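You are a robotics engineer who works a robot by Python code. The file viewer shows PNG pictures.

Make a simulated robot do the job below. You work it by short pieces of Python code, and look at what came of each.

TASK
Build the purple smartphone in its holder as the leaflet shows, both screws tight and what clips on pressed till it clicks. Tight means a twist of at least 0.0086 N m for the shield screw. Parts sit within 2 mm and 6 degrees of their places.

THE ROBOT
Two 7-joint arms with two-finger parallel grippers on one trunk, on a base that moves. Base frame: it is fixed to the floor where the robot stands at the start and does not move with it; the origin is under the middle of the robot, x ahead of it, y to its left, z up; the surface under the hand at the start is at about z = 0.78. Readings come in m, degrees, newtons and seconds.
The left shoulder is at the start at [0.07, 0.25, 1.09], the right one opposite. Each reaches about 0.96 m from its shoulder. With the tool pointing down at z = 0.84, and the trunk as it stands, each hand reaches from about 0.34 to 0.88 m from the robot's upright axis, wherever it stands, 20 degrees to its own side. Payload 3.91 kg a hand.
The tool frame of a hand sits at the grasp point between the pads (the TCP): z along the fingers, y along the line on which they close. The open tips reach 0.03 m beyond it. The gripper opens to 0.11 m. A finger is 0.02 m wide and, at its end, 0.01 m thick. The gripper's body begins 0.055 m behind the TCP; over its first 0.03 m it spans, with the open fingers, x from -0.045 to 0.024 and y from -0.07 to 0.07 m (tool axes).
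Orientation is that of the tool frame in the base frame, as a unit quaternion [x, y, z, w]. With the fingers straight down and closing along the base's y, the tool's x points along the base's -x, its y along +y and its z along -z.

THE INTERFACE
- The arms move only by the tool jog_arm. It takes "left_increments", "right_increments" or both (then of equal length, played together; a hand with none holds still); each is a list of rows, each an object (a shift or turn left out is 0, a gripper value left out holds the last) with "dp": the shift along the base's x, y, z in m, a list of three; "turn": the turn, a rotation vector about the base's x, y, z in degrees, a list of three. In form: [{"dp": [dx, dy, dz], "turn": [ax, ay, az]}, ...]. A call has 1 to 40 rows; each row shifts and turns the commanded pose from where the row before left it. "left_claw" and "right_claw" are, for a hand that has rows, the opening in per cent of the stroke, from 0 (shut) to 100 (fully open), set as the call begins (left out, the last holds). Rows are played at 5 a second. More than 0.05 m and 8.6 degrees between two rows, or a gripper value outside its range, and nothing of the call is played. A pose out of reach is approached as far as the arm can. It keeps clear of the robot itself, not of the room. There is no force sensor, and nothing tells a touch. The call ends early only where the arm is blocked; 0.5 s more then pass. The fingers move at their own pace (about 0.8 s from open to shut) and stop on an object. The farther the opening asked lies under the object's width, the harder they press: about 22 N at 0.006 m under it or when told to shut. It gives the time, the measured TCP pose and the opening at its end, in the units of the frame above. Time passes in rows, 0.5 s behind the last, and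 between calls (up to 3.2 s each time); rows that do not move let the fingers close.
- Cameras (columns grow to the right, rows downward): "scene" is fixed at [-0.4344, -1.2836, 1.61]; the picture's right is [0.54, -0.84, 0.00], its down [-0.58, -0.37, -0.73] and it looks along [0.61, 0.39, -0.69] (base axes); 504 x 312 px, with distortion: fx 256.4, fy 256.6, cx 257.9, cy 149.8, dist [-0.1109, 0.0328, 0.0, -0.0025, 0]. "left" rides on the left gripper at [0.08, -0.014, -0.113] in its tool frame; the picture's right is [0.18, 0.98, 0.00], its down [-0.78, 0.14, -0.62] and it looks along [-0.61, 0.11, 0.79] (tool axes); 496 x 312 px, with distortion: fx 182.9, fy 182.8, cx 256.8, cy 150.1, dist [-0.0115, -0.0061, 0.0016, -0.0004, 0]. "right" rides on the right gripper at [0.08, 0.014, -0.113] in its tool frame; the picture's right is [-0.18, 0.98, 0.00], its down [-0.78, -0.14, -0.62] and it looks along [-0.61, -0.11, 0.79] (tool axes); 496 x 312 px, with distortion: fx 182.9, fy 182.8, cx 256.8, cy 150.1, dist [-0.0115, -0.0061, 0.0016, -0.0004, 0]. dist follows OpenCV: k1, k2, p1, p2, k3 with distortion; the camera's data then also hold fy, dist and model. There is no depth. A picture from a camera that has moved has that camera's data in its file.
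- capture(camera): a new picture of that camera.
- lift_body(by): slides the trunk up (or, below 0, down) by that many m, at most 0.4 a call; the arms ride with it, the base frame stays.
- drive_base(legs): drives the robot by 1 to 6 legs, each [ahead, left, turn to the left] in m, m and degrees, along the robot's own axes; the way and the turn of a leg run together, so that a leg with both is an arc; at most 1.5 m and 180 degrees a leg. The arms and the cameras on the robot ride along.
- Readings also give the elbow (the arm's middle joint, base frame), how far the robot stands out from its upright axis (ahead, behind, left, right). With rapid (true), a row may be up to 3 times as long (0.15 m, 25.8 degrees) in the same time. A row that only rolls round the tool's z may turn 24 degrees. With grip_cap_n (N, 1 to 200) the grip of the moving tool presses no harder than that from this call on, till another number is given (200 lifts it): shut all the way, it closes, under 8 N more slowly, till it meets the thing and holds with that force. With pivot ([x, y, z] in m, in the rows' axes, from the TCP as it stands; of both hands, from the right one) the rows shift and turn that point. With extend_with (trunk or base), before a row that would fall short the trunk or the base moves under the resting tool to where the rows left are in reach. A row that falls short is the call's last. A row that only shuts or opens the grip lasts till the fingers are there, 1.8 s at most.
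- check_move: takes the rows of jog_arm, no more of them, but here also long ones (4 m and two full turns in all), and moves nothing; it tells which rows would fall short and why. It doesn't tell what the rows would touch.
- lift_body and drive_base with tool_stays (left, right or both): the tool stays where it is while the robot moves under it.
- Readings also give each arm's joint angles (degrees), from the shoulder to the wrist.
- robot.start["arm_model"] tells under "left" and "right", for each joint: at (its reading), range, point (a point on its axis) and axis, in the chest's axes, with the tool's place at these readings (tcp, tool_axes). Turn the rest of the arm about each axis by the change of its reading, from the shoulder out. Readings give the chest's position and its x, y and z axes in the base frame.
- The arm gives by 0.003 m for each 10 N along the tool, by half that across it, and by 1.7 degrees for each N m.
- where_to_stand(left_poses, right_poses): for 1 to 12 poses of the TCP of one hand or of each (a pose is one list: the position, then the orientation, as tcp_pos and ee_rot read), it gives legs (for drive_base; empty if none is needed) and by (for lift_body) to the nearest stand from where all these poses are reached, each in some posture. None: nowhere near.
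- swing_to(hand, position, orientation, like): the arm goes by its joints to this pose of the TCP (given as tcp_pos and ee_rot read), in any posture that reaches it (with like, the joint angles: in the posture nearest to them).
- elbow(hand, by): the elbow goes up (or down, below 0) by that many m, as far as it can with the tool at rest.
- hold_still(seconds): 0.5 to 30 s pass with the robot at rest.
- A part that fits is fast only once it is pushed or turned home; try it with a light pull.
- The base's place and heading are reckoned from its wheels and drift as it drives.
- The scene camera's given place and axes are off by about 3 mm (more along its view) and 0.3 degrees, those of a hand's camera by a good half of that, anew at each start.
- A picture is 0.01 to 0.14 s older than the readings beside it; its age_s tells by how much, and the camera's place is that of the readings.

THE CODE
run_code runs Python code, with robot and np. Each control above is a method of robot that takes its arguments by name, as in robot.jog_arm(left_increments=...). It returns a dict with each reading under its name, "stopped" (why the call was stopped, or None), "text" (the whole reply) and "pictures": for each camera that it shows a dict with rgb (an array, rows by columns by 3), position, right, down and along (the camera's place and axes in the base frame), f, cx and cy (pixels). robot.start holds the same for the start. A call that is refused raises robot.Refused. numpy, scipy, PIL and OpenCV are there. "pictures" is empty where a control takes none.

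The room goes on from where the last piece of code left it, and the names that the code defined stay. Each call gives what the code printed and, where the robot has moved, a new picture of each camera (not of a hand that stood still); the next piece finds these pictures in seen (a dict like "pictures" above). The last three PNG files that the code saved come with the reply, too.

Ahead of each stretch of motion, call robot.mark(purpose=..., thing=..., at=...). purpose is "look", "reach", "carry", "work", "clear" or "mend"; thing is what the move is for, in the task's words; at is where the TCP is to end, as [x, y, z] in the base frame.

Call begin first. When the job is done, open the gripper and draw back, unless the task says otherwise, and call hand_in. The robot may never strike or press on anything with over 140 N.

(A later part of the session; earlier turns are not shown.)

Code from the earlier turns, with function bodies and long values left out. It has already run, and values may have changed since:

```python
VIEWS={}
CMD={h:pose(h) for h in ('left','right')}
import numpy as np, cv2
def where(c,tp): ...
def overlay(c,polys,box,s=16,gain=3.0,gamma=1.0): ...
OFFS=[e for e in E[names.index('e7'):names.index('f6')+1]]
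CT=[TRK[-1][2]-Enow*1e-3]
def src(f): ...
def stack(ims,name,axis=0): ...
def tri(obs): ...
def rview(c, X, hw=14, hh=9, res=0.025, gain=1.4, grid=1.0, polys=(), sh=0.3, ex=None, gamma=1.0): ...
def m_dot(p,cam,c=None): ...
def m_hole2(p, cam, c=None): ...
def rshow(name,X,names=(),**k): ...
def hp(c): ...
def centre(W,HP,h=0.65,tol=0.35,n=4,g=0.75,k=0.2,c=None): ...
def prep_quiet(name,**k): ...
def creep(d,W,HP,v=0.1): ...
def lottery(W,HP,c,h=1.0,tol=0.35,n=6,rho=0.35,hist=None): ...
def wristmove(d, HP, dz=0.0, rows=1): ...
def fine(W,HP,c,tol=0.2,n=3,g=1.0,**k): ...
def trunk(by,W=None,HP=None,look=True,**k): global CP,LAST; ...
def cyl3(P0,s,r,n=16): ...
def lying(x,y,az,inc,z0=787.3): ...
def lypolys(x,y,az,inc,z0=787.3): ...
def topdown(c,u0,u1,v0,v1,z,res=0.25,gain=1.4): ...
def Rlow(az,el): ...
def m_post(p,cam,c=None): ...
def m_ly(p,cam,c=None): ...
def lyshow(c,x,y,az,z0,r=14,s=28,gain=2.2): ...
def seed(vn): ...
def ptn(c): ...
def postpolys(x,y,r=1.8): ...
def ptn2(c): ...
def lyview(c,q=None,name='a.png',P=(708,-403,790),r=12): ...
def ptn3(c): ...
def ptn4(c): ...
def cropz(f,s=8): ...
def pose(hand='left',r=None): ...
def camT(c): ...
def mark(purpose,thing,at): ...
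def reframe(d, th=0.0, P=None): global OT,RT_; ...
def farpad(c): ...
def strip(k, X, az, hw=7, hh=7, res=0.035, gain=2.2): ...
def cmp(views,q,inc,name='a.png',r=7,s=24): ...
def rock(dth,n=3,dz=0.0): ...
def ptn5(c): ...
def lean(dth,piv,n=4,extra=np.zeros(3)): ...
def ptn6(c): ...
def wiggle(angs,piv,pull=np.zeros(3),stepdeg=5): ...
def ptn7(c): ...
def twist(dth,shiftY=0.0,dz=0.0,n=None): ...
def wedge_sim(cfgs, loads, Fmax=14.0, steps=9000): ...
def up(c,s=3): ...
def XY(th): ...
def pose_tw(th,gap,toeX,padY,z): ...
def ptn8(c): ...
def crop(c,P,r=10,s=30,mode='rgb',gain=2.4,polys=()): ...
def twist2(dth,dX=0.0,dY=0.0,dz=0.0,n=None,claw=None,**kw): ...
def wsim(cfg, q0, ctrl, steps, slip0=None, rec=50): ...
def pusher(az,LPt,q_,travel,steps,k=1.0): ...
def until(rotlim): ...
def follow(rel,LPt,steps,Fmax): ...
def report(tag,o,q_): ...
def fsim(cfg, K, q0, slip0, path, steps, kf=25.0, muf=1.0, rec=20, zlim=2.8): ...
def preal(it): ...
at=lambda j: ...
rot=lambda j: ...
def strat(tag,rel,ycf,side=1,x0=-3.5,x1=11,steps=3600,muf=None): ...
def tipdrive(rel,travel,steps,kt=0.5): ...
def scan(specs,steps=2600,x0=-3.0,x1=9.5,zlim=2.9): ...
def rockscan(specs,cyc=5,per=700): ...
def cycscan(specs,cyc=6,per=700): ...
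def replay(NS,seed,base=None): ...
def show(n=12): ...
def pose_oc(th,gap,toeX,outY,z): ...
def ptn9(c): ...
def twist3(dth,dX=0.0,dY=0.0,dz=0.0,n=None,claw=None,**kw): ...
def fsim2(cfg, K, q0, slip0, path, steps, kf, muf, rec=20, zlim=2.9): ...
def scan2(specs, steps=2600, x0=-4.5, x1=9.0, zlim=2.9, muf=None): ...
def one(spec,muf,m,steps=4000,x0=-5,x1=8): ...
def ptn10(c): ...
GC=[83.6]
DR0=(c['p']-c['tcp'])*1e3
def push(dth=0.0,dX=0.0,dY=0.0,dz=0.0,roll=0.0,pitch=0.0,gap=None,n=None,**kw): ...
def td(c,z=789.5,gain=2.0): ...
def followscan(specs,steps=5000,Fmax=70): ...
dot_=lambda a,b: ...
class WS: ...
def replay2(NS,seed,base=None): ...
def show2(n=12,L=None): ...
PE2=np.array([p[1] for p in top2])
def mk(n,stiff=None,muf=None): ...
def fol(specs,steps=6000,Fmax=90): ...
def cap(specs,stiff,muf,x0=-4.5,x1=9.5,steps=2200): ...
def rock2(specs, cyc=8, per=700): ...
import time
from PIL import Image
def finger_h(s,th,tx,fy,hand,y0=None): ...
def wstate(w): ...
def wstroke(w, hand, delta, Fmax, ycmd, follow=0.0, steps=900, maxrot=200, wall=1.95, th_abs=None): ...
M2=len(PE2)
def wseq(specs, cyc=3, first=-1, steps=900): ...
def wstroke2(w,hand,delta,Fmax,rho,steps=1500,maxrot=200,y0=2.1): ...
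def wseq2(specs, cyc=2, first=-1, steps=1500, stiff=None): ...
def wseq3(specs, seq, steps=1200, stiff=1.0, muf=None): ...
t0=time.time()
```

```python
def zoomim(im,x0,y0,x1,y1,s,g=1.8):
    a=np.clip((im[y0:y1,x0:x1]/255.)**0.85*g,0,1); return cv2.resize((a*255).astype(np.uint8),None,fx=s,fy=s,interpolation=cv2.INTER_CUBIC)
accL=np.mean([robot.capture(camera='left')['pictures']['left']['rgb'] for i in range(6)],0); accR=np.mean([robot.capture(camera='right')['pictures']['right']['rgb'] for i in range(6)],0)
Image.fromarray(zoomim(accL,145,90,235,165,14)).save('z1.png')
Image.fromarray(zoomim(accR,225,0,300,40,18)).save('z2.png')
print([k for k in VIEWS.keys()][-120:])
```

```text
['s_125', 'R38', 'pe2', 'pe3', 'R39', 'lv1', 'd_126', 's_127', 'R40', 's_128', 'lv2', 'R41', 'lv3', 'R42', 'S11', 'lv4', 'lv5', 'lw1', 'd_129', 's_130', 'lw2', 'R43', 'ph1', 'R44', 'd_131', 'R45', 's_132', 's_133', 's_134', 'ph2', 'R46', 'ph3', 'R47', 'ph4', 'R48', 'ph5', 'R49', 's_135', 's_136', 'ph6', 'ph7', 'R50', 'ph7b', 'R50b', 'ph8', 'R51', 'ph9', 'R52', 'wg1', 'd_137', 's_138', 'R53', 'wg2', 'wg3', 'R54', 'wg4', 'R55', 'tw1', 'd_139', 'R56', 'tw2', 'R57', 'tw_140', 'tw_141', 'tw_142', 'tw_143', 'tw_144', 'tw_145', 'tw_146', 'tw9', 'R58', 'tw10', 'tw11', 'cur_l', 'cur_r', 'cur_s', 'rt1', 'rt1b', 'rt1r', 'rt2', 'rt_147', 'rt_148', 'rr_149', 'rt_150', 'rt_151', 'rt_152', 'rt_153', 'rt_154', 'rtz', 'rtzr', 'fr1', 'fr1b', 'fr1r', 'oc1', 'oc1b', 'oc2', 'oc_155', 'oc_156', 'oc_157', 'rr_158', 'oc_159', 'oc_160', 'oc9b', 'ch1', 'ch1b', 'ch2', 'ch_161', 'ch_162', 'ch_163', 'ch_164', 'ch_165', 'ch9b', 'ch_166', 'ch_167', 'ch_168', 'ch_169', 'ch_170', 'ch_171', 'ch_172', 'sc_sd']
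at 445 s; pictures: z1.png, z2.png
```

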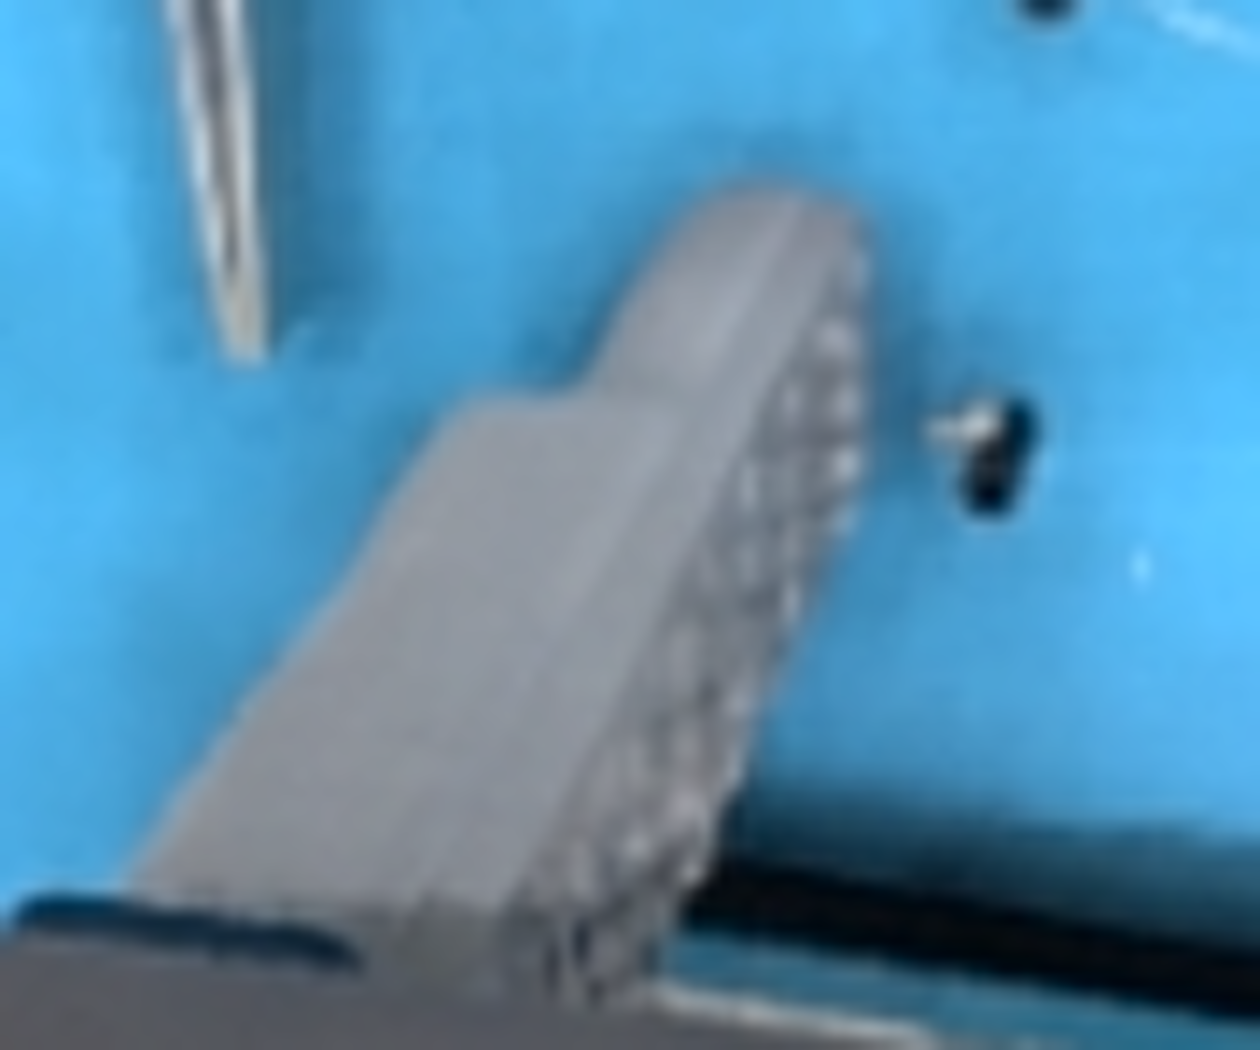

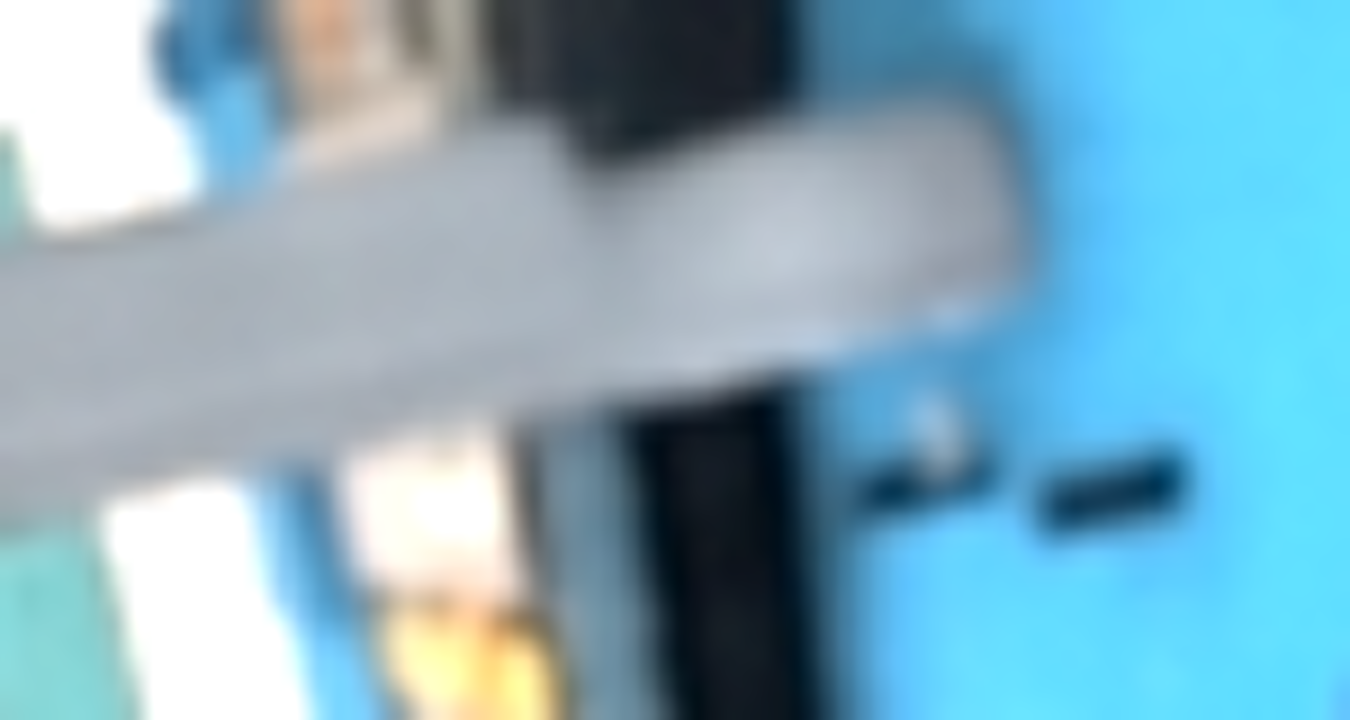

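```python
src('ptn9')
for k in ['oc1','oc2','oc_155','oc_156','oc_157','rr_158','oc_159','oc_160']:
    try: print(k,end=' '); ptn9(VIEWS[k])
    except Exception as e: print('err',e)
c=VIEWS['ch_172']; g=c['gap']*500
def rr(R,y,w=10.3):
    a=np.radians(np.arange(0,91,15)); P=[(w,y,5)]+[(w-R+R*np.cos(t),y,31.2-R+R*np.sin(t)) for t in a]+[(-w+R-R*np.sin(t),y,31.2-R+R*np.cos(t)) for t in a]+[(-w,y,5)]
    return [where(c,p) for p in P]
stack([overlay(c,[(rr(R_,0.25-g),(0,255,255)),(rr(R_,0.25-g-10),(255,0,255))],(175,95,220,150),s=14,gain=1.9) for R_ in (0.1,5,10)],'z1.png',axis=1)
```

```text
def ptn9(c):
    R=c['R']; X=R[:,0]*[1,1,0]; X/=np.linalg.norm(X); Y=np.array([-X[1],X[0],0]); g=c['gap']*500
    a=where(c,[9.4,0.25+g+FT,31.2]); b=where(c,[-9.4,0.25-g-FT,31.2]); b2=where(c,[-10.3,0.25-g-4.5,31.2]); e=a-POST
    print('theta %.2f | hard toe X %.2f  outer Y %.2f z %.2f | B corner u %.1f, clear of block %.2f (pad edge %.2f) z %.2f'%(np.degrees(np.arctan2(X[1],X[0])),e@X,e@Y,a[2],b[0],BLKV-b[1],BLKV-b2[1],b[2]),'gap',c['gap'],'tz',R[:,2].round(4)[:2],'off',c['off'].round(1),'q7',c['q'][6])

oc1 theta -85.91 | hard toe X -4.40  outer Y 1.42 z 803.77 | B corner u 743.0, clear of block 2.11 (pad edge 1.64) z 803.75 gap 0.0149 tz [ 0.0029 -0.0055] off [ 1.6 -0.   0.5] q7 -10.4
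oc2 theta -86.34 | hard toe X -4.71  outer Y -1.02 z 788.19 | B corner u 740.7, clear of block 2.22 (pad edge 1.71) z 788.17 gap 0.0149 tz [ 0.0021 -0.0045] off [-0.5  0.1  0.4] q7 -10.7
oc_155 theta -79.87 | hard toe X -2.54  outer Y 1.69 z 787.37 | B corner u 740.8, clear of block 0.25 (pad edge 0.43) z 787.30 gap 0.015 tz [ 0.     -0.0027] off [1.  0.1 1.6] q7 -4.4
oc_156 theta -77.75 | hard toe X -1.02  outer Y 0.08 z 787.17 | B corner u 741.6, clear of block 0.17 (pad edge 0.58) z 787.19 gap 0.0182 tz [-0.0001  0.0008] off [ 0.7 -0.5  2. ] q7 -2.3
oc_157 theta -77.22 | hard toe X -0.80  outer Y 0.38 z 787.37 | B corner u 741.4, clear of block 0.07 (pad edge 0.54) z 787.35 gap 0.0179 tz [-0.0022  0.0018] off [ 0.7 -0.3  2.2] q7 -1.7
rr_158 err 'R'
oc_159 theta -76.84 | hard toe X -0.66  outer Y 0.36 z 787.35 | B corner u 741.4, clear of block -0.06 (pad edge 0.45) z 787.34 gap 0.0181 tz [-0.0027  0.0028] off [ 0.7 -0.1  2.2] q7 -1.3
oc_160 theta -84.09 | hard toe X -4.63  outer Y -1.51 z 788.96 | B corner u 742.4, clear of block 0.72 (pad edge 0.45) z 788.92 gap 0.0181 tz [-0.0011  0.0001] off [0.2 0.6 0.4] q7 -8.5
at 445 s; pictures: z1.png
```

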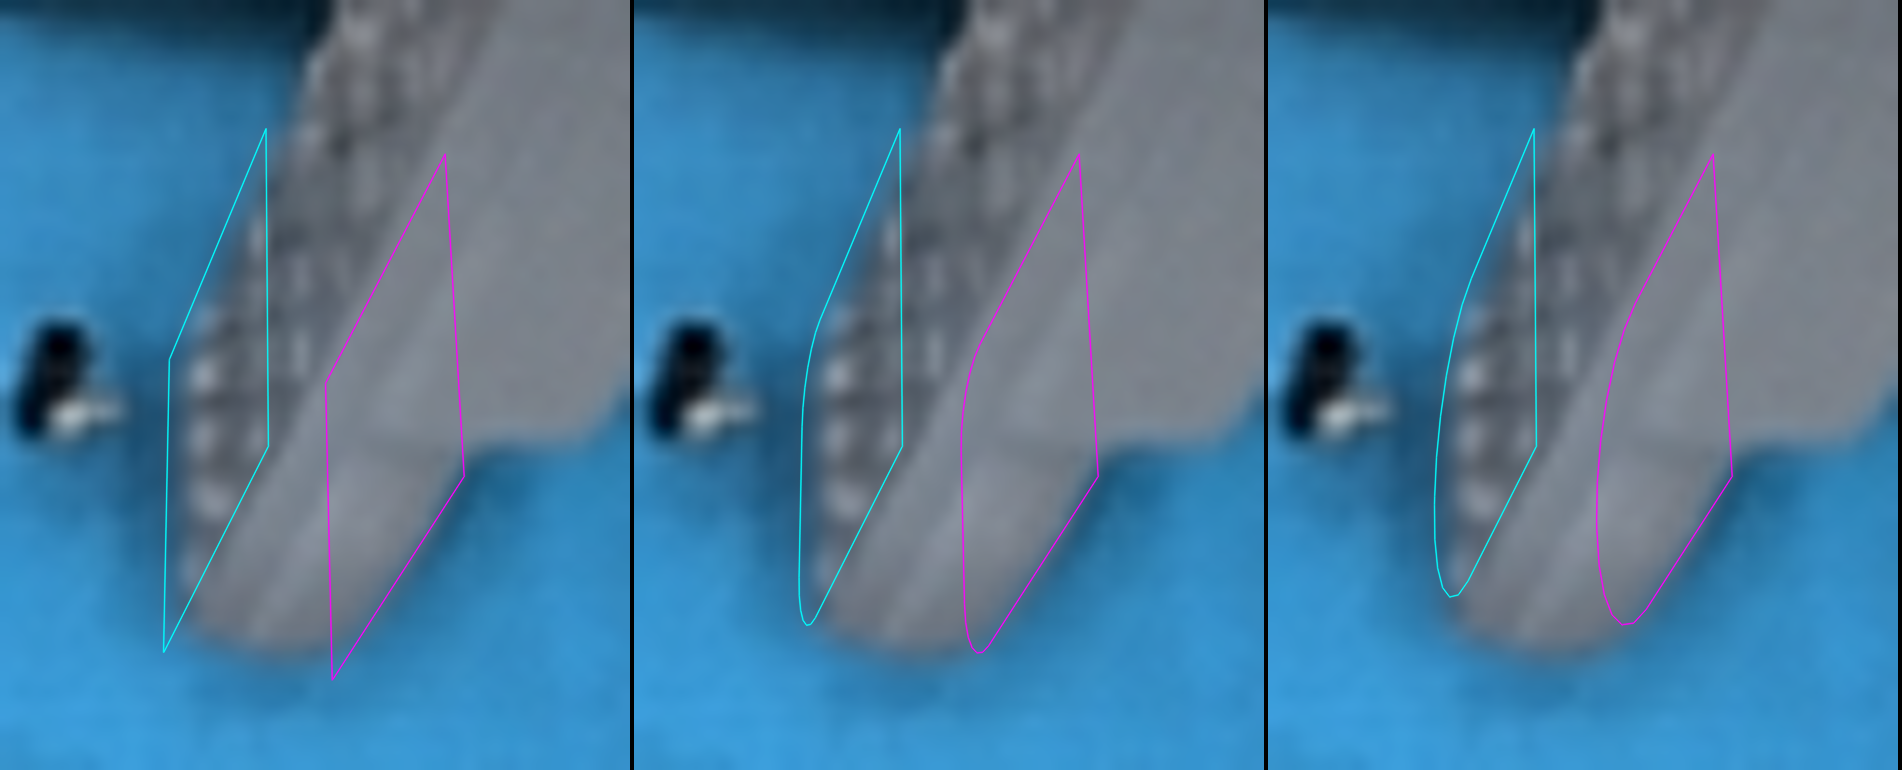

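```python
def wface(w,hand,span,slide,Pmax,d0=75,steps=1200):
    # flat face tangent to the post, turned by span deg (hand=+1 cw); slide: outward slip of the face in mm per rad; lifts off above Pmax
    o=np.ones(w.M); s0=w.q[:,2]+np.pi/2; dd=(30 if hand>0 else 12); th0=s0-hand*np.radians(90+dd); mx=0*o; free=w.tot<1; gap=1.5*o; w.over[:]=False; w.slip[:,:,12]=0; w.zlim=9; w.bh[:,12]=[8,12]; mt=0*o
    dth=np.radians(span)/steps*o; pth=th0.copy(); pg=gap.copy(); Fn=0*o
    for it in range(steps+150):
        k=max(it-150,0); th=th0-hand*dth*k; Xv=np.c_[np.cos(th),np.sin(th)]; Yv=np.c_[-Xv[:,1],Xv[:,0]]*hand
        gap=np.maximum(gap+np.clip((Fn-Pmax)*0.002,-0.012,0.012),0); w.bc[:,12]=-(1.8+gap+8)[:,None]*Xv; w.Bx[:,12]=Xv; w.By[:,12]=Yv
        a=w.q[:,2]; T=w.q[:,:2]+np.c_[-np.sin(a),np.cos(a)]*(w.P[:,6]/2+3.6)[:,None]; dw=th-pth
        w.vb=dw[:,None]*np.c_[-T[:,1],T[:,0]]-(gap-pg)[:,None]*Xv+(abs(dw)*slide)[:,None]*Yv; pth=th; pg=gap.copy()
        w.step(); Fn=dot_(w.Ff,Xv); F=np.hypot(*w.Ff.T); mx=np.where(free,mx,np.maximum(mx,F)); free|=w.tot<1
    w.nofinger()
    for i in range(80): w.step()
    return free|(w.tot<1),mx,np.degrees(w.q[:,2]+np.pi/2-s0),gap
def wseq4(specs,seq,steps=1200,stiff=1.0,muf=0.8):
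    # spec: span_ccw, slide_ccw, span_cw, slide_cw, Pmax
    S=np.repeat(np.array(specs,float),M2,0); w=mk(len(specs),stiff,muf); w.nofinger(); w.step(); Fr=np.zeros(w.M,bool); log=[]
    for h in seq:
        A=S[:,:2] if h<0 else S[:,2:4]; f,mx,ro,mp=wface(w,h,A[:,0],A[:,1],S[:,4],steps=steps); live=~Fr; Fr|=f; log.append((Fr.copy(),mx,ro,mp,live,wstate(w)))
    for j,sp in enumerate(specs):
        s=slice(j*M2,(j+1)*M2); md=lambda x,l:np.median(x[s][l[s]]) if l[s].any() else np.nan
        print(sp,' | '.join('%d r%.0f F%.0f (%.2f,%.1f)'%(L[0][s].sum(),md(L[2],~L[0]),md(L[1],L[4]),md(L[5][1],~L[0]),md(L[5][2],~L[0])) for L in log))
t0=time.time()
wseq4([(90,sl,90,sl,P) for sl in (-1.8,0,1.5,4) for P in (70,100)],(-1,1,-1,1))
print('soft'); wseq4([(90,sl,90,sl,P) for sl in (0,1.5,4) for P in (70,100)],(-1,1,-1,1),stiff=None,muf=None)
print(time.time()-t0)
```

```text
(90, -1.8, 90, -1.8, 70) 0 r32 F84 (1.49,-0.0) | 0 r-27 F84 (1.58,0.3) | 0 r28 F87 (1.51,-0.1) | 0 r-27 F84 (1.61,0.3)
(90, -1.8, 90, -1.8, 100) 0 r31 F113 (1.37,-0.0) | 0 r-27 F114 (1.53,0.2) | 0 r27 F118 (1.48,-0.1) | 0 r-28 F114 (1.62,0.2)
(90, 0, 90, 0, 70) 0 r64 F90 (1.53,0.1) | 0 r-68 F76 (1.59,0.3) | 0 r59 F90 (1.57,-0.1) | 0 r-61 F77 (1.71,0.3)
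(90, 0, 90, 0, 100) 0 r73 F114 (1.37,0.1) | 0 r-72 F83 (1.43,0.3) | 0 r66 F120 (1.40,0.1) | 0 r-72 F83 (1.43,0.3)
(90, 1.5, 90, 1.5, 70) 0 r86 F90 (1.66,0.1) | 9 r-73 F54 (1.42,0.5) | 9 r83 F90 (1.64,0.0) | 12 r-75 F56 (1.29,0.5)
(90, 1.5, 90, 1.5, 100) 0 r95 F119 (1.38,0.2) | 3 r-76 F64 (1.16,0.6) | 3 r96 F117 (1.48,0.2) | 5 r-79 F62 (1.09,0.5)
(90, 4, 90, 4, 70) 0 r117 F91 (1.91,-0.1) | 23 r-103 F47 (1.03,2.3) | 37 r59 F57 (1.78,0.2) | 37 r-61 F53 (1.69,0.4)
(90, 4, 90, 4, 100) 0 r125 F124 (1.67,0.2) | 15 r-76 F58 (1.23,0.6) | 15 r128 F129 (1.75,-0.0) | 21 r-76 F56 (1.12,0.6)
soft
(90, 0, 90, 0, 70) 0 r75 F94 (1.54,0.1) | 0 r-59 F57 (1.49,0.4) | 0 r71 F97 (1.60,0.0) | 0 r-58 F57 (1.63,0.5)
(90, 0, 90, 0, 100) 0 r76 F100 (1.53,0.1) | 0 r-58 F57 (1.47,0.4) | 0 r73 F103 (1.54,0.0) | 0 r-60 F59 (1.45,0.5)
(90, 1.5, 90, 1.5, 70) 0 r95 F99 (1.82,0.2) | 6 r-64 F53 (1.29,0.5) | 16 r94 F93 (1.70,0.2) | 16 r-63 F59 (1.34,0.4)
(90, 1.5, 90, 1.5, 100) 0 r95 F104 (1.81,0.2) | 7 r-64 F54 (1.28,0.4) | 17 r94 F98 (1.68,0.2) | 17 r-63 F60 (1.33,0.4)
(90, 4, 90, 4, 70) 0 r125 F91 (2.00,-0.1) | 16 r-65 F43 (1.82,1.1) | 21 r127 F87 (2.09,-0.2) | 27 r-65 F34 (1.86,1.1)
(90, 4, 90, 4, 100) 0 r126 F92 (2.00,-0.0) | 18 r-65 F43 (1.80,1.1) | 26 r125 F97 (2.10,-0.2) | 28 r-65 F36 (1.91,1.1)
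26.927863359451294
at 445 s; pictures: none, as the robot has not moved
```

```python
def fol2(specs,steps=4000,Fmax=130,w=None,quiet=False):
    # spec: point (px,py) in the screw frame, force direction angle (deg from +ex towards +ey), max rotation
    w=w or mk(len(specs)); w.nofinger(); S=np.repeat(np.array(specs,float),M2,0); F=np.zeros(w.M); q0=w.q.copy(); mx=np.zeros(w.M); out=np.full(w.M,np.nan)
    def E(q,ex,ey,tot):
        r=ex*S[:,:1]+ey*S[:,1:2]; D=ex*np.cos(np.radians(S[:,2:3]))+ey*np.sin(np.radians(S[:,2:3])); f=F*(tot>1); return np.c_[f[:,None]*D,f*(r[:,0]*D[:,1]-r[:,1]*D[:,0])]
    for it in range(steps):
        ro=np.degrees(w.q[:,2]-q0[:,2]); F[:]=np.clip(F+0.15-60*abs(w.dq[:,2]),0,Fmax)*(abs(ro)<S[:,3]); w.step(E); live=np.isnan(out); mx=np.where(live,np.maximum(mx,F),mx); new=live&(w.tot<1); out[new]=ro[new]
    st=wstate(w)
    for j,sp in enumerate(specs):
        s=slice(j*M2,(j+1)*M2); f=~np.isnan(out[s])
        if not quiet: print(sp,'freed %d'%f.sum(),'Fmax',np.percentile(mx[s],[15,50,85]).round(0),'rot out',np.percentile(out[s][f],[15,50,85]).round(0) if f.any() else None,('stuck rot %.0f c (%.2f,%.2f)'%(np.median(ro[s][~f]),np.median(st[1][s][~f]),np.median(st[2][s][~f]))) if (~f).any() else '')
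    return w
t0=time.time()
_=fol2([(0,4.0,a,180) for a in (180,160,140,120,100)]+[(1.6,0,a,180) for a in (130,110,90,70,50)]+[(1.6,0,a,180) for a in (-130,-110,-90,-70,-50)]+[(0,4.0,a,180) for a in (-20,0,20,40)])
print(time.time()-t0)
```

```text
(0, 4.0, 180, 180) freed 10 Fmax [101. 118. 130.] rot out [180. 180. 180.] stuck rot 177 c (1.23,-0.12)
(0, 4.0, 160, 180) freed 10 Fmax [ 78. 109. 123.] rot out [180. 180. 180.] stuck rot 172 c (1.42,-0.02)
(0, 4.0, 140, 180) freed 1 Fmax [ 72.  82. 116.] rot out [180. 180. 180.] stuck rot 174 c (1.62,-0.11)
(0, 4.0, 120, 180) freed 0 Fmax [62. 70. 92.] rot out None stuck rot 174 c (1.88,-0.13)
(0, 4.0, 100, 180) freed 2 Fmax [81. 89. 96.] rot out [180. 180. 181.] stuck rot 178 c (2.16,-0.14)
(1.6, 0, 130, 180) freed 0 Fmax [ 78.  85. 121.] rot out None stuck rot 176 c (1.90,-0.12)
(1.6, 0, 110, 180) freed 3 Fmax [ 64.  70. 104.] rot out [181. 181. 181.] stuck rot 175 c (1.99,-0.15)
(1.6, 0, 90, 180) freed 12 Fmax [62. 69. 88.] rot out [178. 180. 180.] stuck rot 176 c (2.04,-0.18)
(1.6, 0, 70, 180) freed 12 Fmax [65. 73. 83.] rot out [179. 179. 180.] stuck rot 172 c (2.11,-0.26)
(1.6, 0, 50, 180) freed 29 Fmax [75. 83. 97.] rot out [180. 180. 180.] stuck rot 177 c (2.15,-0.61)
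(1.6, 0, -130, 180) freed 0 Fmax [130. 130. 130.] rot out None stuck rot -36 c (0.81,0.17)
(1.6, 0, -110, 180) freed 0 Fmax [130. 130. 130.] rot out None stuck rot -49 c (0.88,0.10)
(1.6, 0, -90, 180) freed 0 Fmax [106. 130. 130.] rot out None stuck rot -166 c (1.02,0.16)
(1.6, 0, -70, 180) freed 0 Fmax [ 78.  90. 103.] rot out None stuck rot -178 c (1.32,0.29)
(1.6, 0, -50, 180) freed 0 Fmax [ 82.  95. 103.] rot out None stuck rot -178 c (1.68,0.32)
(0, 4.0, -20, 180) freed 0 Fmax [56. 67. 79.] rot out None stuck rot -176 c (1.03,0.43)
(0, 4.0, 0, 180) freed 0 Fmax [62. 75. 84.] rot out None stuck rot -176 c (0.94,0.46)
(0, 4.0, 20, 180) freed 9 Fmax [67. 86. 99.] rot out [-83. -73. -69.] stuck rot -176 c (0.42,0.50)
(0, 4.0, 40, 180) freed 40 Fmax [ 82.  95. 117.] rot out [-91. -76. -60.] 
23.102715015411377
at 445 s; pictures: none, as the robot has not moved
```

```python
def wledge(w,lead,Fmax,fy,wall,txmax,steps=900,tx0=-3.2):
    # ccw push on the head's ledge; push direction = shank azimuth + lead
    o=np.ones(w.M); s0=w.q[:,2]+np.pi/2; th=s0+np.radians(lead*o); tx=tx0*o; w.wall=wall*o; mx=0*o; free=w.tot<1; mc=0*o; w.zlim=2.9; w.bh[:,12]=[6,4]
    for it in range(steps):
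        w.finger_h(th,tx,fy*o,-1,y0=w.wall+0.0 if it==0 else None); w.step()
        F=dot_(w.Ff,w.Xv); mx=np.where(free,mx,np.maximum(mx,F)); free|=w.tot<1; tx=tx+np.clip((Fmax-F)*0.002,-0.012,0.012)*(tx<txmax)
    w.nofinger()
    for i in range(100): w.step()
    return free|(w.tot<1),mx,np.degrees(w.q[:,2]+np.pi/2-s0),w.yf.copy()
def rep(specs,log):
    for j,sp in enumerate(specs):
        s=slice(j*M2,(j+1)*M2); md=lambda x,l:np.median(x[s][l[s]]) if l[s].any() else np.nan
        print(sp,' | '.join('%d r%.0f F%.0f (%.2f,%.1f)'%(L[0][s].sum(),md(L[2],~L[0]),md(L[1],L[4]),md(L[5][1],~L[0]),md(L[5][2],~L[0])) for L in log))
def setpad(w,hard,muf=None):
    w.k[:,12]=w.P[:,9] if hard else np.concatenate([PE2[:,10]]*(w.M//M2)); w.pw[:,12]=w.P[:,14] if hard else np.concatenate([PE2[:,15]]*(w.M//M2)); w.mu[:,12]=(w.P[:,5] if hard else np.concatenate([PE2[:,11]]*(w.M//M2))) if muf is None else muf
def wseq5(specs,hard=True,cyc=2):
    # spec: lead,Fmax,fy,txmax, d_cw,F_cw
    S=np.repeat(np.array(specs,float),M2,0); w=mk(len(specs)); w.nofinger(); w.step(); Fr=np.zeros(w.M,bool); log=[]
    for k in range(cyc):
        setpad(w,hard); f,mx,ro,mp=wledge(w,S[:,0],S[:,1],S[:,2],1.9,S[:,3]); live=~Fr; Fr|=f; log.append((Fr.copy(),mx,ro,mp,live,wstate(w)))
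        setpad(w,False); f,mx,ro,mp=wstroke(w,1,S[:,4],S[:,5],-4,steps=800); live=~Fr; Fr|=f; log.append((Fr.copy(),mx,ro,mp,live,wstate(w)))
    rep(specs,log)
t0=time.time()
print('hard'); wseq5([(ld,F,-20,6,30,55) for ld in (-20,0,20,40) for F in (70,90,110)])
print('pad'); wseq5([(ld,90,fy,8,30,55) for ld in (-20,0,20,40) for fy in (-22,-44,-70)],hard=False)
print(time.time()-t0)
```

```text
hard
(-20, 70, -20, 6, 30, 55) 0 r34 F57 (1.81,0.1) | 1 r-22 F55 (1.82,0.3) | 1 r30 F65 (2.06,-0.2) | 1 r-26 F55 (2.03,0.2)
(-20, 90, -20, 6, 30, 55) 0 r34 F57 (1.81,0.1) | 1 r-22 F55 (1.82,0.3) | 1 r30 F66 (2.06,-0.2) | 1 r-26 F55 (2.03,0.2)
(-20, 110, -20, 6, 30, 55) 0 r34 F57 (1.81,0.1) | 1 r-22 F55 (1.82,0.3) | 1 r30 F66 (2.06,-0.2) | 1 r-26 F55 (2.03,0.2)
(0, 70, -20, 6, 30, 55) 0 r54 F68 (1.94,-0.1) | 1 r-22 F55 (1.96,0.3) | 1 r31 F70 (2.18,-0.2) | 3 r-28 F55 (2.13,0.2)
(0, 90, -20, 6, 30, 55) 0 r54 F85 (1.98,-0.1) | 1 r-26 F55 (1.97,0.3) | 1 r50 F89 (2.26,-0.2) | 3 r-30 F55 (2.34,0.2)
(0, 110, -20, 6, 30, 55) 0 r54 F85 (1.98,-0.1) | 1 r-26 F55 (1.97,0.3) | 1 r54 F106 (2.29,-0.2) | 4 r-28 F55 (2.39,0.2)
(20, 70, -20, 6, 30, 55) 0 r60 F69 (1.99,-0.2) | 0 r-28 F55 (2.06,0.2) | 2 r26 F70 (2.11,-0.1) | 3 r-25 F55 (2.10,0.2)
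(20, 90, -20, 6, 30, 55) 2 r61 F85 (2.02,-0.2) | 2 r-28 F55 (2.11,0.2) | 8 r78 F88 (2.34,-0.7) | 18 r-31 F55 (2.42,0.1)
(20, 110, -20, 6, 30, 55) 0 r63 F85 (2.04,-0.2) | 0 r-28 F55 (2.23,0.2) | 9 r78 F97 (2.36,-0.7) | 18 r-31 F55 (2.48,0.0)
(40, 70, -20, 6, 30, 55) 1 r66 F69 (1.96,-0.1) | 1 r-25 F55 (1.95,0.2) | 8 r26 F70 (1.98,-0.1) | 13 r-25 F55 (1.98,0.2)
(40, 90, -20, 6, 30, 55) 1 r71 F83 (1.98,-0.2) | 1 r-26 F55 (1.99,0.2) | 8 r87 F85 (2.17,-0.6) | 17 r-27 F55 (2.25,0.2)
(40, 110, -20, 6, 30, 55) 2 r70 F83 (1.98,-0.1) | 2 r-27 F55 (1.98,0.2) | 9 r89 F88 (2.18,-0.8) | 18 r-27 F55 (2.26,0.2)
pad
(-20, 90, -22, 8, 30, 55) 0 r20 F39 (1.67,0.3) | 0 r-18 F55 (1.64,0.4) | 0 r19 F45 (1.79,0.1) | 0 r-19 F55 (1.76,0.4)
(-20, 90, -44, 8, 30, 55) 0 r21 F39 (1.67,0.2) | 0 r-19 F55 (1.64,0.4) | 0 r21 F49 (1.79,0.0) | 0 r-19 F55 (1.76,0.3)
(-20, 90, -70, 8, 30, 55) 0 r21 F39 (1.67,0.2) | 0 r-19 F55 (1.64,0.4) | 0 r21 F49 (1.79,0.0) | 0 r-19 F55 (1.76,0.3)
(0, 90, -22, 8, 30, 55) 0 r21 F50 (1.74,0.2) | 0 r-22 F55 (1.73,0.3) | 2 r22 F70 (1.82,0.1) | 2 r-21 F55 (1.80,0.3)
(0, 90, -44, 8, 30, 55) 0 r40 F55 (1.83,0.1) | 0 r-21 F55 (1.81,0.3) | 4 r32 F84 (2.03,-0.1) | 4 r-28 F55 (2.04,0.3)
(0, 90, -70, 8, 30, 55) 0 r40 F55 (1.83,0.1) | 0 r-21 F55 (1.81,0.3) | 4 r32 F84 (2.04,-0.1) | 4 r-28 F55 (2.04,0.3)
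(20, 90, -22, 8, 30, 55) 0 r14 F49 (1.62,0.3) | 0 r-24 F55 (1.56,0.3) | 2 r14 F52 (1.65,0.2) | 3 r-17 F55 (1.54,0.4)
(20, 90, -44, 8, 30, 55) 0 r56 F56 (1.88,-0.1) | 1 r-24 F55 (1.90,0.3) | 9 r28 F75 (1.92,-0.1) | 10 r-23 F55 (1.90,0.3)
(20, 90, -70, 8, 30, 55) 0 r57 F56 (1.94,-0.1) | 0 r-25 F55 (1.94,0.3) | 10 r60 F81 (2.07,-0.2) | 12 r-27 F55 (2.09,0.2)
(40, 90, -22, 8, 30, 55) 0 r21 F48 (1.65,0.1) | 0 r-18 F55 (1.62,0.4) | 0 r19 F46 (1.68,0.1) | 0 r-19 F55 (1.66,0.3)
(40, 90, -44, 8, 30, 55) 0 r80 F66 (1.87,-0.0) | 0 r-21 F55 (1.85,0.3) | 1 r27 F66 (1.88,-0.1) | 4 r-24 F55 (1.86,0.3)
(40, 90, -70, 8, 30, 55) 0 r84 F76 (1.92,-0.1) | 1 r-21 F55 (1.87,0.3) | 4 r86 F83 (2.06,-0.2) | 4 r-26 F55 (2.08,0.2)
30.352890968322754
at 445 s; pictures: none, as the robot has not moved
```

```python
def wseq6(specs,seq,hard=False):
    # spec: lead,Fmax,fy,txmax, d_cw,F_cw,follow
    S=np.repeat(np.array(specs,float),M2,0); w=mk(len(specs)); w.nofinger(); w.step(); Fr=np.zeros(w.M,bool); log=[]
    for h in seq:
        if h<0: setpad(w,hard); f,mx,ro,mp=wledge(w,S[:,0],S[:,1],S[:,2],1.9,S[:,3],steps=1000)
        else: setpad(w,False); f,mx,ro,mp=wstroke(w,1,S[:,4],S[:,5],-4,follow=S[:,6],steps=900)
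        live=~Fr; Fr|=f; log.append((Fr.copy(),mx,ro,mp,live,wstate(w)))
    rep(specs,log)
t0=time.time()
print('ccw only'); wseq6([(ld,80,fy,8,30,55,0) for ld in (-20,0,15,30) for fy in (-30,-55)],(-1,)*6)
print('alt'); wseq6([(ld,80,-55,8,d,60,f) for ld in (0,15) for d,f in ((10,0),(30,0),(50,0),(15,0.5))],(-1,1)*3)
print(time.time()-t0)
```

```text
ccw only
(-20, 80, -30, 8, 30, 55, 0) 0 r21 F39 (1.67,0.2) | 0 r8 F65 (1.81,0.0) | 0 r1 F80 (1.86,-0.1) | 0 r0 F80 (1.88,-0.1) | 0 r0 F80 (1.89,-0.1) | 0 r0 F80 (1.90,-0.1)
(-20, 80, -55, 8, 30, 55, 0) 0 r21 F39 (1.67,0.2) | 0 r15 F65 (1.82,-0.0) | 0 r3 F80 (1.92,-0.1) | 0 r0 F80 (1.98,-0.1) | 0 r0 F80 (2.02,-0.1) | 0 r0 F80 (2.03,-0.1)
(0, 80, -30, 8, 30, 55, 0) 0 r25 F50 (1.78,0.2) | 1 r1 F69 (1.83,0.1) | 4 r0 F68 (1.79,0.1) | 4 r0 F63 (1.81,0.1) | 4 r0 F64 (1.83,0.1) | 5 r0 F64 (1.85,0.1)
(0, 80, -55, 8, 30, 55, 0) 0 r40 F55 (1.83,0.1) | 1 r7 F76 (2.01,-0.1) | 5 r0 F80 (2.01,-0.1) | 5 r0 F80 (2.01,-0.1) | 7 r0 F80 (2.01,-0.1) | 8 r0 F80 (2.01,-0.1)
(15, 80, -30, 8, 30, 55, 0) 0 r23 F50 (1.72,0.2) | 3 r1 F59 (1.71,0.2) | 4 r1 F56 (1.67,0.1) | 4 r1 F55 (1.69,0.1) | 4 r0 F57 (1.70,0.1) | 4 r0 F57 (1.70,0.1)
(15, 80, -55, 8, 30, 55, 0) 0 r55 F57 (1.91,-0.1) | 5 r7 F75 (2.00,-0.1) | 7 r3 F77 (1.97,-0.1) | 7 r0 F77 (1.99,-0.1) | 7 r0 F78 (2.01,-0.1) | 7 r0 F80 (2.03,-0.1)
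(30, 80, -30, 8, 30, 55, 0) 0 r22 F49 (1.62,0.1) | 1 r4 F54 (1.67,0.1) | 1 r1 F55 (1.68,0.0) | 1 r0 F55 (1.69,0.0) | 1 r0 F55 (1.69,0.0) | 1 r0 F55 (1.69,0.0)
(30, 80, -55, 8, 30, 55, 0) 0 r77 F65 (1.90,-0.1) | 1 r62 F78 (2.02,-0.2) | 2 r18 F79 (2.02,-0.2) | 2 r12 F79 (1.98,-0.1) | 2 r2 F79 (2.00,-0.2) | 2 r0 F79 (1.99,-0.2)
alt
(0, 80, -55, 8, 10, 60, 0) 0 r40 F55 (1.83,0.1) | 0 r-14 F60 (1.77,0.3) | 1 r27 F79 (2.00,-0.2) | 2 r-19 F60 (1.95,0.3) | 3 r18 F80 (2.01,-0.1) | 3 r-18 F60 (1.94,0.3)
(0, 80, -55, 8, 30, 60, 0) 0 r40 F55 (1.83,0.1) | 0 r-23 F60 (1.81,0.3) | 3 r32 F78 (2.02,-0.2) | 3 r-28 F60 (2.08,0.3) | 8 r32 F79 (2.14,-0.2) | 11 r-27 F60 (2.18,0.3)
(0, 80, -55, 8, 50, 60, 0) 0 r40 F55 (1.83,0.1) | 13 r-27 F60 (1.70,0.4) | 14 r34 F66 (1.96,-0.0) | 23 r-23 F60 (1.34,0.4) | 23 r25 F49 (1.63,-0.0) | 29 r-1 F60 (1.25,0.4)
(0, 80, -55, 8, 15, 60, 0.5) 0 r40 F55 (1.83,0.1) | 17 r-24 F60 (1.71,0.4) | 17 r28 F67 (1.93,-0.0) | 27 r-18 F60 (1.24,0.4) | 27 r13 F47 (1.38,0.2) | 29 r-19 F60 (1.25,0.4)
(15, 80, -55, 8, 10, 60, 0) 0 r55 F57 (1.91,-0.1) | 0 r-18 F60 (1.85,0.2) | 4 r20 F74 (2.01,-0.1) | 4 r-18 F60 (1.96,0.2) | 8 r18 F79 (2.01,-0.1) | 8 r-18 F60 (1.95,0.2)
(15, 80, -55, 8, 30, 60, 0) 0 r55 F57 (1.91,-0.1) | 1 r-24 F60 (1.90,0.3) | 10 r32 F79 (2.03,-0.1) | 12 r-28 F60 (2.00,0.3) | 16 r24 F80 (2.06,-0.1) | 18 r-26 F60 (1.98,0.3)
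(15, 80, -55, 8, 50, 60, 0) 0 r55 F57 (1.91,-0.1) | 20 r-39 F59 (1.37,0.4) | 21 r35 F55 (1.85,-0.0) | 27 r-40 F60 (1.36,0.4) | 28 r19 F53 (1.62,0.1) | 31 r-41 F60 (1.34,0.4)
(15, 80, -55, 8, 15, 60, 0.5) 0 r55 F57 (1.91,-0.1) | 23 r-20 F59 (1.33,0.5) | 23 r29 F55 (1.86,-0.0) | 29 r-30 F60 (1.31,0.4) | 29 r11 F55 (1.40,0.2) | 31 r-22 F60 (1.32,0.5)
34.439321994781494
at 445 s; pictures: none, as the robot has not moved
```

```python
def wpiv(w,hand,lead,Fmax,fy,lever,travel,steps=1000,ledge=True,y0=1.9):
    o=np.ones(w.M); s0=w.q[:,2]+np.pi/2
    if ledge: th0=s0+np.radians(lead*o); tx0=-3.2*o
    else:
        th0=s0-hand*np.radians(90+lead*o); a=w.q[:,2]; T=w.q[:,:2]+np.c_[-np.sin(a),np.cos(a)]*(w.P[:,6]/2+3.6)[:,None]; tx0=T[:,0]*np.cos(th0)+T[:,1]*np.sin(th0)-1.2
    tx=tx0.copy(); w.wall=y0*o; mx=0*o; free=w.tot<1; w.zlim=2.9; w.bh[:,12]=[6,4]
    for it in range(steps):
        w.finger_h(th0-hand*(tx-tx0)/lever,tx,fy*o,hand,y0=w.wall+0.0 if it==0 else None); w.step()
        F=dot_(w.Ff,w.Xv); mx=np.where(free,mx,np.maximum(mx,F)); free|=w.tot<1; tx=tx+np.clip((Fmax-F)*0.002,-0.012,0.012)*(tx<tx0+travel)
    w.nofinger()
    for i in range(100): w.step()
    return free|(w.tot<1),mx,np.degrees(w.q[:,2]+np.pi/2-s0),w.yf.copy()
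def wseq7(specs,cyc=2):
    # spec: lead,Fmax,fy,travel | d_cw,F_cw,fy,lever
    S=np.repeat(np.array(specs,float),M2,0); w=mk(len(specs)); w.nofinger(); w.step(); Fr=np.zeros(w.M,bool); log=[]
    for h in (-1,1)*cyc:
        if h<0: f,mx,ro,mp=wpiv(w,-1,S[:,0],S[:,1],S[:,2],25,S[:,3])
        else: f,mx,ro,mp=wpiv(w,1,S[:,4],S[:,5],S[:,6],S[:,7],9,ledge=False)
        live=~Fr; Fr|=f; log.append((Fr.copy(),mx,ro,mp,live,wstate(w)))
    rep(specs,log)
t0=time.time()
wseq7([(ld,75,fy,tr,35,60,-15,25) for ld in (-10,5,20) for fy in (-35,-50) for tr in (6,9)])
print(); wseq7([(5,75,-50,9,d,60,fy,lv) for d in (15,30,45,60) for fy in (-22,0) for lv in (12,25)])
print(time.time()-t0)
```

```text
(-10, 75, -35, 6, 35, 60, -15, 25) 0 r16 F48 (1.64,0.3) | 5 r-35 F60 (1.47,0.4) | 5 r13 F51 (1.56,0.2) | 10 r-34 F60 (1.39,0.4)
(-10, 75, -35, 9, 35, 60, -15, 25) 0 r31 F48 (1.84,0.1) | 14 r-26 F60 (1.34,0.4) | 15 r6 F50 (1.36,0.3) | 19 r-34 F60 (1.34,0.4)
(-10, 75, -50, 6, 35, 60, -15, 25) 0 r20 F50 (1.64,0.3) | 5 r-36 F60 (1.49,0.4) | 5 r19 F57 (1.55,0.2) | 11 r-33 F60 (1.46,0.4)
(-10, 75, -50, 9, 35, 60, -15, 25) 0 r41 F50 (1.90,-0.1) | 15 r-31 F60 (1.34,0.4) | 15 r32 F64 (1.86,-0.0) | 24 r-33 F60 (1.35,0.4)
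(5, 75, -35, 6, 35, 60, -15, 25) 0 r18 F50 (1.63,0.2) | 2 r-34 F60 (1.50,0.4) | 2 r14 F54 (1.58,0.2) | 14 r-37 F60 (1.30,0.4)
(5, 75, -35, 9, 35, 60, -15, 25) 0 r21 F50 (1.71,0.1) | 13 r-41 F60 (1.24,0.4) | 13 r16 F46 (1.37,0.1) | 16 r-42 F60 (1.32,0.4)
(5, 75, -50, 6, 35, 60, -15, 25) 0 r22 F53 (1.63,0.2) | 2 r-32 F60 (1.54,0.4) | 2 r29 F65 (1.70,0.2) | 15 r-35 F60 (1.33,0.4)
(5, 75, -50, 9, 35, 60, -15, 25) 0 r57 F55 (1.90,-0.1) | 20 r-39 F60 (1.46,0.4) | 20 r34 F57 (1.90,-0.0) | 27 r-34 F60 (1.37,0.4)
(20, 75, -35, 6, 35, 60, -15, 25) 0 r21 F55 (1.64,0.2) | 5 r-34 F60 (1.50,0.4) | 5 r17 F56 (1.55,0.2) | 11 r-38 F60 (1.47,0.4)
(20, 75, -35, 9, 35, 60, -15, 25) 0 r27 F55 (1.68,0.1) | 11 r-25 F60 (1.54,0.4) | 11 r26 F60 (1.66,0.0) | 14 r-25 F60 (1.69,0.4)
(20, 75, -50, 6, 35, 60, -15, 25) 0 r33 F66 (1.69,0.1) | 7 r-33 F60 (1.51,0.4) | 7 r26 F66 (1.71,0.1) | 12 r-26 F60 (1.66,0.4)
(20, 75, -50, 9, 35, 60, -15, 25) 0 r79 F66 (1.90,-0.1) | 14 r-31 F60 (1.73,0.4) | 15 r30 F74 (1.86,-0.1) | 22 r-27 F60 (1.77,0.4)

(5, 75, -50, 9, 15, 60, -22, 12) 0 r57 F55 (1.90,-0.1) | 10 r-28 F60 (1.91,0.4) | 14 r38 F74 (2.02,-0.2) | 20 r-27 F60 (1.97,0.3)
(5, 75, -50, 9, 15, 60, -22, 25) 0 r57 F55 (1.90,-0.1) | 1 r-26 F60 (1.94,0.3) | 3 r28 F75 (2.05,-0.2) | 4 r-25 F60 (2.01,0.2)
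(5, 75, -50, 9, 15, 60, 0, 12) 0 r57 F55 (1.90,-0.1) | 11 r-25 F60 (1.86,0.4) | 12 r35 F73 (1.99,-0.1) | 19 r-25 F60 (1.95,0.3)
(5, 75, -50, 9, 15, 60, 0, 25) 0 r57 F55 (1.90,-0.1) | 1 r-26 F60 (1.93,0.3) | 3 r30 F75 (2.05,-0.2) | 4 r-25 F60 (2.03,0.2)
(5, 75, -50, 9, 30, 60, -22, 12) 0 r57 F55 (1.90,-0.1) | 21 r-44 F59 (1.35,0.4) | 21 r22 F54 (1.80,0.0) | 27 r-45 F60 (1.36,0.4)
(5, 75, -50, 9, 30, 60, -22, 25) 0 r57 F55 (1.90,-0.1) | 13 r-27 F60 (1.85,0.4) | 15 r45 F73 (2.03,-0.2) | 24 r-34 F60 (1.85,0.4)
(5, 75, -50, 9, 30, 60, 0, 12) 0 r57 F55 (1.90,-0.1) | 18 r-38 F60 (1.42,0.4) | 19 r29 F60 (1.89,-0.1) | 26 r-43 F60 (1.29,0.4)
(5, 75, -50, 9, 30, 60, 0, 25) 0 r57 F55 (1.90,-0.1) | 13 r-27 F60 (1.82,0.4) | 14 r36 F73 (1.97,-0.1) | 21 r-26 F60 (1.91,0.3)
(5, 75, -50, 9, 45, 60, -22, 12) 0 r57 F55 (1.90,-0.1) | 21 r-54 F52 (1.42,0.4) | 21 r24 F56 (1.81,0.0) | 28 r-58 F60 (1.36,0.3)
(5, 75, -50, 9, 45, 60, -22, 25) 0 r57 F55 (1.90,-0.1) | 23 r-50 F59 (1.38,0.4) | 23 r22 F53 (1.49,0.1) | 27 r-49 F60 (1.43,0.4)
(5, 75, -50, 9, 45, 60, 0, 12) 0 r57 F55 (1.90,-0.1) | 24 r-52 F54 (1.32,0.4) | 24 r21 F53 (1.49,0.1) | 28 r-56 F57 (1.28,0.4)
(5, 75, -50, 9, 45, 60, 0, 25) 0 r57 F55 (1.90,-0.1) | 19 r-42 F57 (1.38,0.4) | 20 r25 F55 (1.73,0.0) | 25 r-46 F60 (1.38,0.4)
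(5, 75, -50, 9, 60, 60, -22, 12) 0 r57 F55 (1.90,-0.1) | 20 r-6 F57 (1.46,0.3) | 20 r20 F56 (1.83,0.0) | 25 r-5 F57 (1.37,0.1)
(5, 75, -50, 9, 60, 60, -22, 25) 0 r57 F55 (1.90,-0.1) | 23 r-3 F54 (1.48,0.3) | 23 r14 F55 (1.76,0.0) | 26 r-4 F57 (1.37,0.1)
(5, 75, -50, 9, 60, 60, 0, 12) 0 r57 F55 (1.90,-0.1) | 19 r-16 F47 (1.50,0.3) | 20 r26 F58 (1.83,0.0) | 25 r-19 F48 (1.53,0.3)
(5, 75, -50, 9, 60, 60, 0, 25) 0 r57 F55 (1.90,-0.1) | 19 r-26 F45 (1.49,0.3) | 20 r34 F58 (1.88,-0.0) | 27 r-42 F48 (1.56,0.3)
38.2563841342926
at 445 s; pictures: none, as the robot has not moved
```

```python
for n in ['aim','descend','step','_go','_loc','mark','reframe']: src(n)
print(CMD['left'][0]*1e3,CT[0]*1e3,np.median(OFFS[-14:],0),GC,DR0)
c=VIEWS['ch1b'] if 'R' in VIEWS['ch1b'] else VIEWS['ch1']
Image.fromarray(np.concatenate([topdown(VIEWS[k],640,770,-450,-350,790,res=0.16,gain=2.4) for k in ('ch1','oc1')],1)).save('z1.png')
```

```text
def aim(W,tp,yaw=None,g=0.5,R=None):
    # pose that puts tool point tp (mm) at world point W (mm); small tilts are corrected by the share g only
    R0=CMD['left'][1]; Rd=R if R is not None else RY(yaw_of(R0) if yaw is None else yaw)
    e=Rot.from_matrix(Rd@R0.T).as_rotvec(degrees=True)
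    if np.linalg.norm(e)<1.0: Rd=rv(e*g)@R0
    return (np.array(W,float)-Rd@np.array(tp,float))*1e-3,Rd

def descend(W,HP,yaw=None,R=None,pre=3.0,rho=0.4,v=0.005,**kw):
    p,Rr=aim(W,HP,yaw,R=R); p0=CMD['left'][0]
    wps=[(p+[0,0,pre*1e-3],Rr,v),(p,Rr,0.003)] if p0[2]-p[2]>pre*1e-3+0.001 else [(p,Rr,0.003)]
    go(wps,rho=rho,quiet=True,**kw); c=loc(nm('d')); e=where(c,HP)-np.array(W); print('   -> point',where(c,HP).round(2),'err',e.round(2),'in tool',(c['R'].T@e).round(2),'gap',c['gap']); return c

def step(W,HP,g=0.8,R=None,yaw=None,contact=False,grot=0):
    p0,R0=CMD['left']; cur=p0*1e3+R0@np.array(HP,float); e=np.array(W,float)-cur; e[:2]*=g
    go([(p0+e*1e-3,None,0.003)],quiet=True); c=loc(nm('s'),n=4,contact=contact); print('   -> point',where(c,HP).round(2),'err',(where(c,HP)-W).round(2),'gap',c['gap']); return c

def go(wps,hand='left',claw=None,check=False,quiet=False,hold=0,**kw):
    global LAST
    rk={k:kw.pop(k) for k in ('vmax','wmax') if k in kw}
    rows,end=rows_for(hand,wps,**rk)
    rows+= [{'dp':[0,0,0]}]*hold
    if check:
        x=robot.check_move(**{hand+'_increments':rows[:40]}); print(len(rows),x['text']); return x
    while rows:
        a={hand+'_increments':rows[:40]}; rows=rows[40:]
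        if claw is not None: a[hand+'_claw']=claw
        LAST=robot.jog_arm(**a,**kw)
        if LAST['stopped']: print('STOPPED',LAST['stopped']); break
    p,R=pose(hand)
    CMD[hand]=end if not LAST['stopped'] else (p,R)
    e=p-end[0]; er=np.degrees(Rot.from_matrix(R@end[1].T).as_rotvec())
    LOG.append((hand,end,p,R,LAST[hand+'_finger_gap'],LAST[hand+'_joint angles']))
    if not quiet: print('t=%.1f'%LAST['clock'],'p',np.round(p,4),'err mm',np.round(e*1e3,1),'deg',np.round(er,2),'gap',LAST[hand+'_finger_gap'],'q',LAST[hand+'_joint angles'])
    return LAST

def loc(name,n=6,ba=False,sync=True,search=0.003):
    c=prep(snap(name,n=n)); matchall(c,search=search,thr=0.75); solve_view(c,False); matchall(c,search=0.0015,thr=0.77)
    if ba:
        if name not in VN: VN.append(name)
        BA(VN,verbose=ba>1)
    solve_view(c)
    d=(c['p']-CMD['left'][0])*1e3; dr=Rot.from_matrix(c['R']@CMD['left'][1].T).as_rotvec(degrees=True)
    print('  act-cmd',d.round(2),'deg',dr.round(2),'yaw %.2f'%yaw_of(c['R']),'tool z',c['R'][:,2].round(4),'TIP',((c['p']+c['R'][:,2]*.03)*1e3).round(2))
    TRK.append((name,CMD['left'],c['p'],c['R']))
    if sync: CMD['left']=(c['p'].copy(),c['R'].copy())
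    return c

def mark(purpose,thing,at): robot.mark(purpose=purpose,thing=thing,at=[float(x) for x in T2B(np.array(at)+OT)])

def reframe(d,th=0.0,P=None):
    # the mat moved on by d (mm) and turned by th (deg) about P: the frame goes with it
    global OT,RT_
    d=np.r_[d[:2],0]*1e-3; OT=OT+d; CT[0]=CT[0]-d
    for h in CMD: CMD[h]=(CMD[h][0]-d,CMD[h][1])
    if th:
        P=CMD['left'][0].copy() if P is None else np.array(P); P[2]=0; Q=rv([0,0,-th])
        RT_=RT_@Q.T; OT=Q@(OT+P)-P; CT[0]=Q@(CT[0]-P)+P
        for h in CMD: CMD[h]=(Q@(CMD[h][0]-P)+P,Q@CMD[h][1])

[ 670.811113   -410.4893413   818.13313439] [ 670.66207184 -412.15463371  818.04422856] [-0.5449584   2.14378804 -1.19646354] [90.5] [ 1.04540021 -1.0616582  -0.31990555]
at 445 s; pictures: z1.png
```

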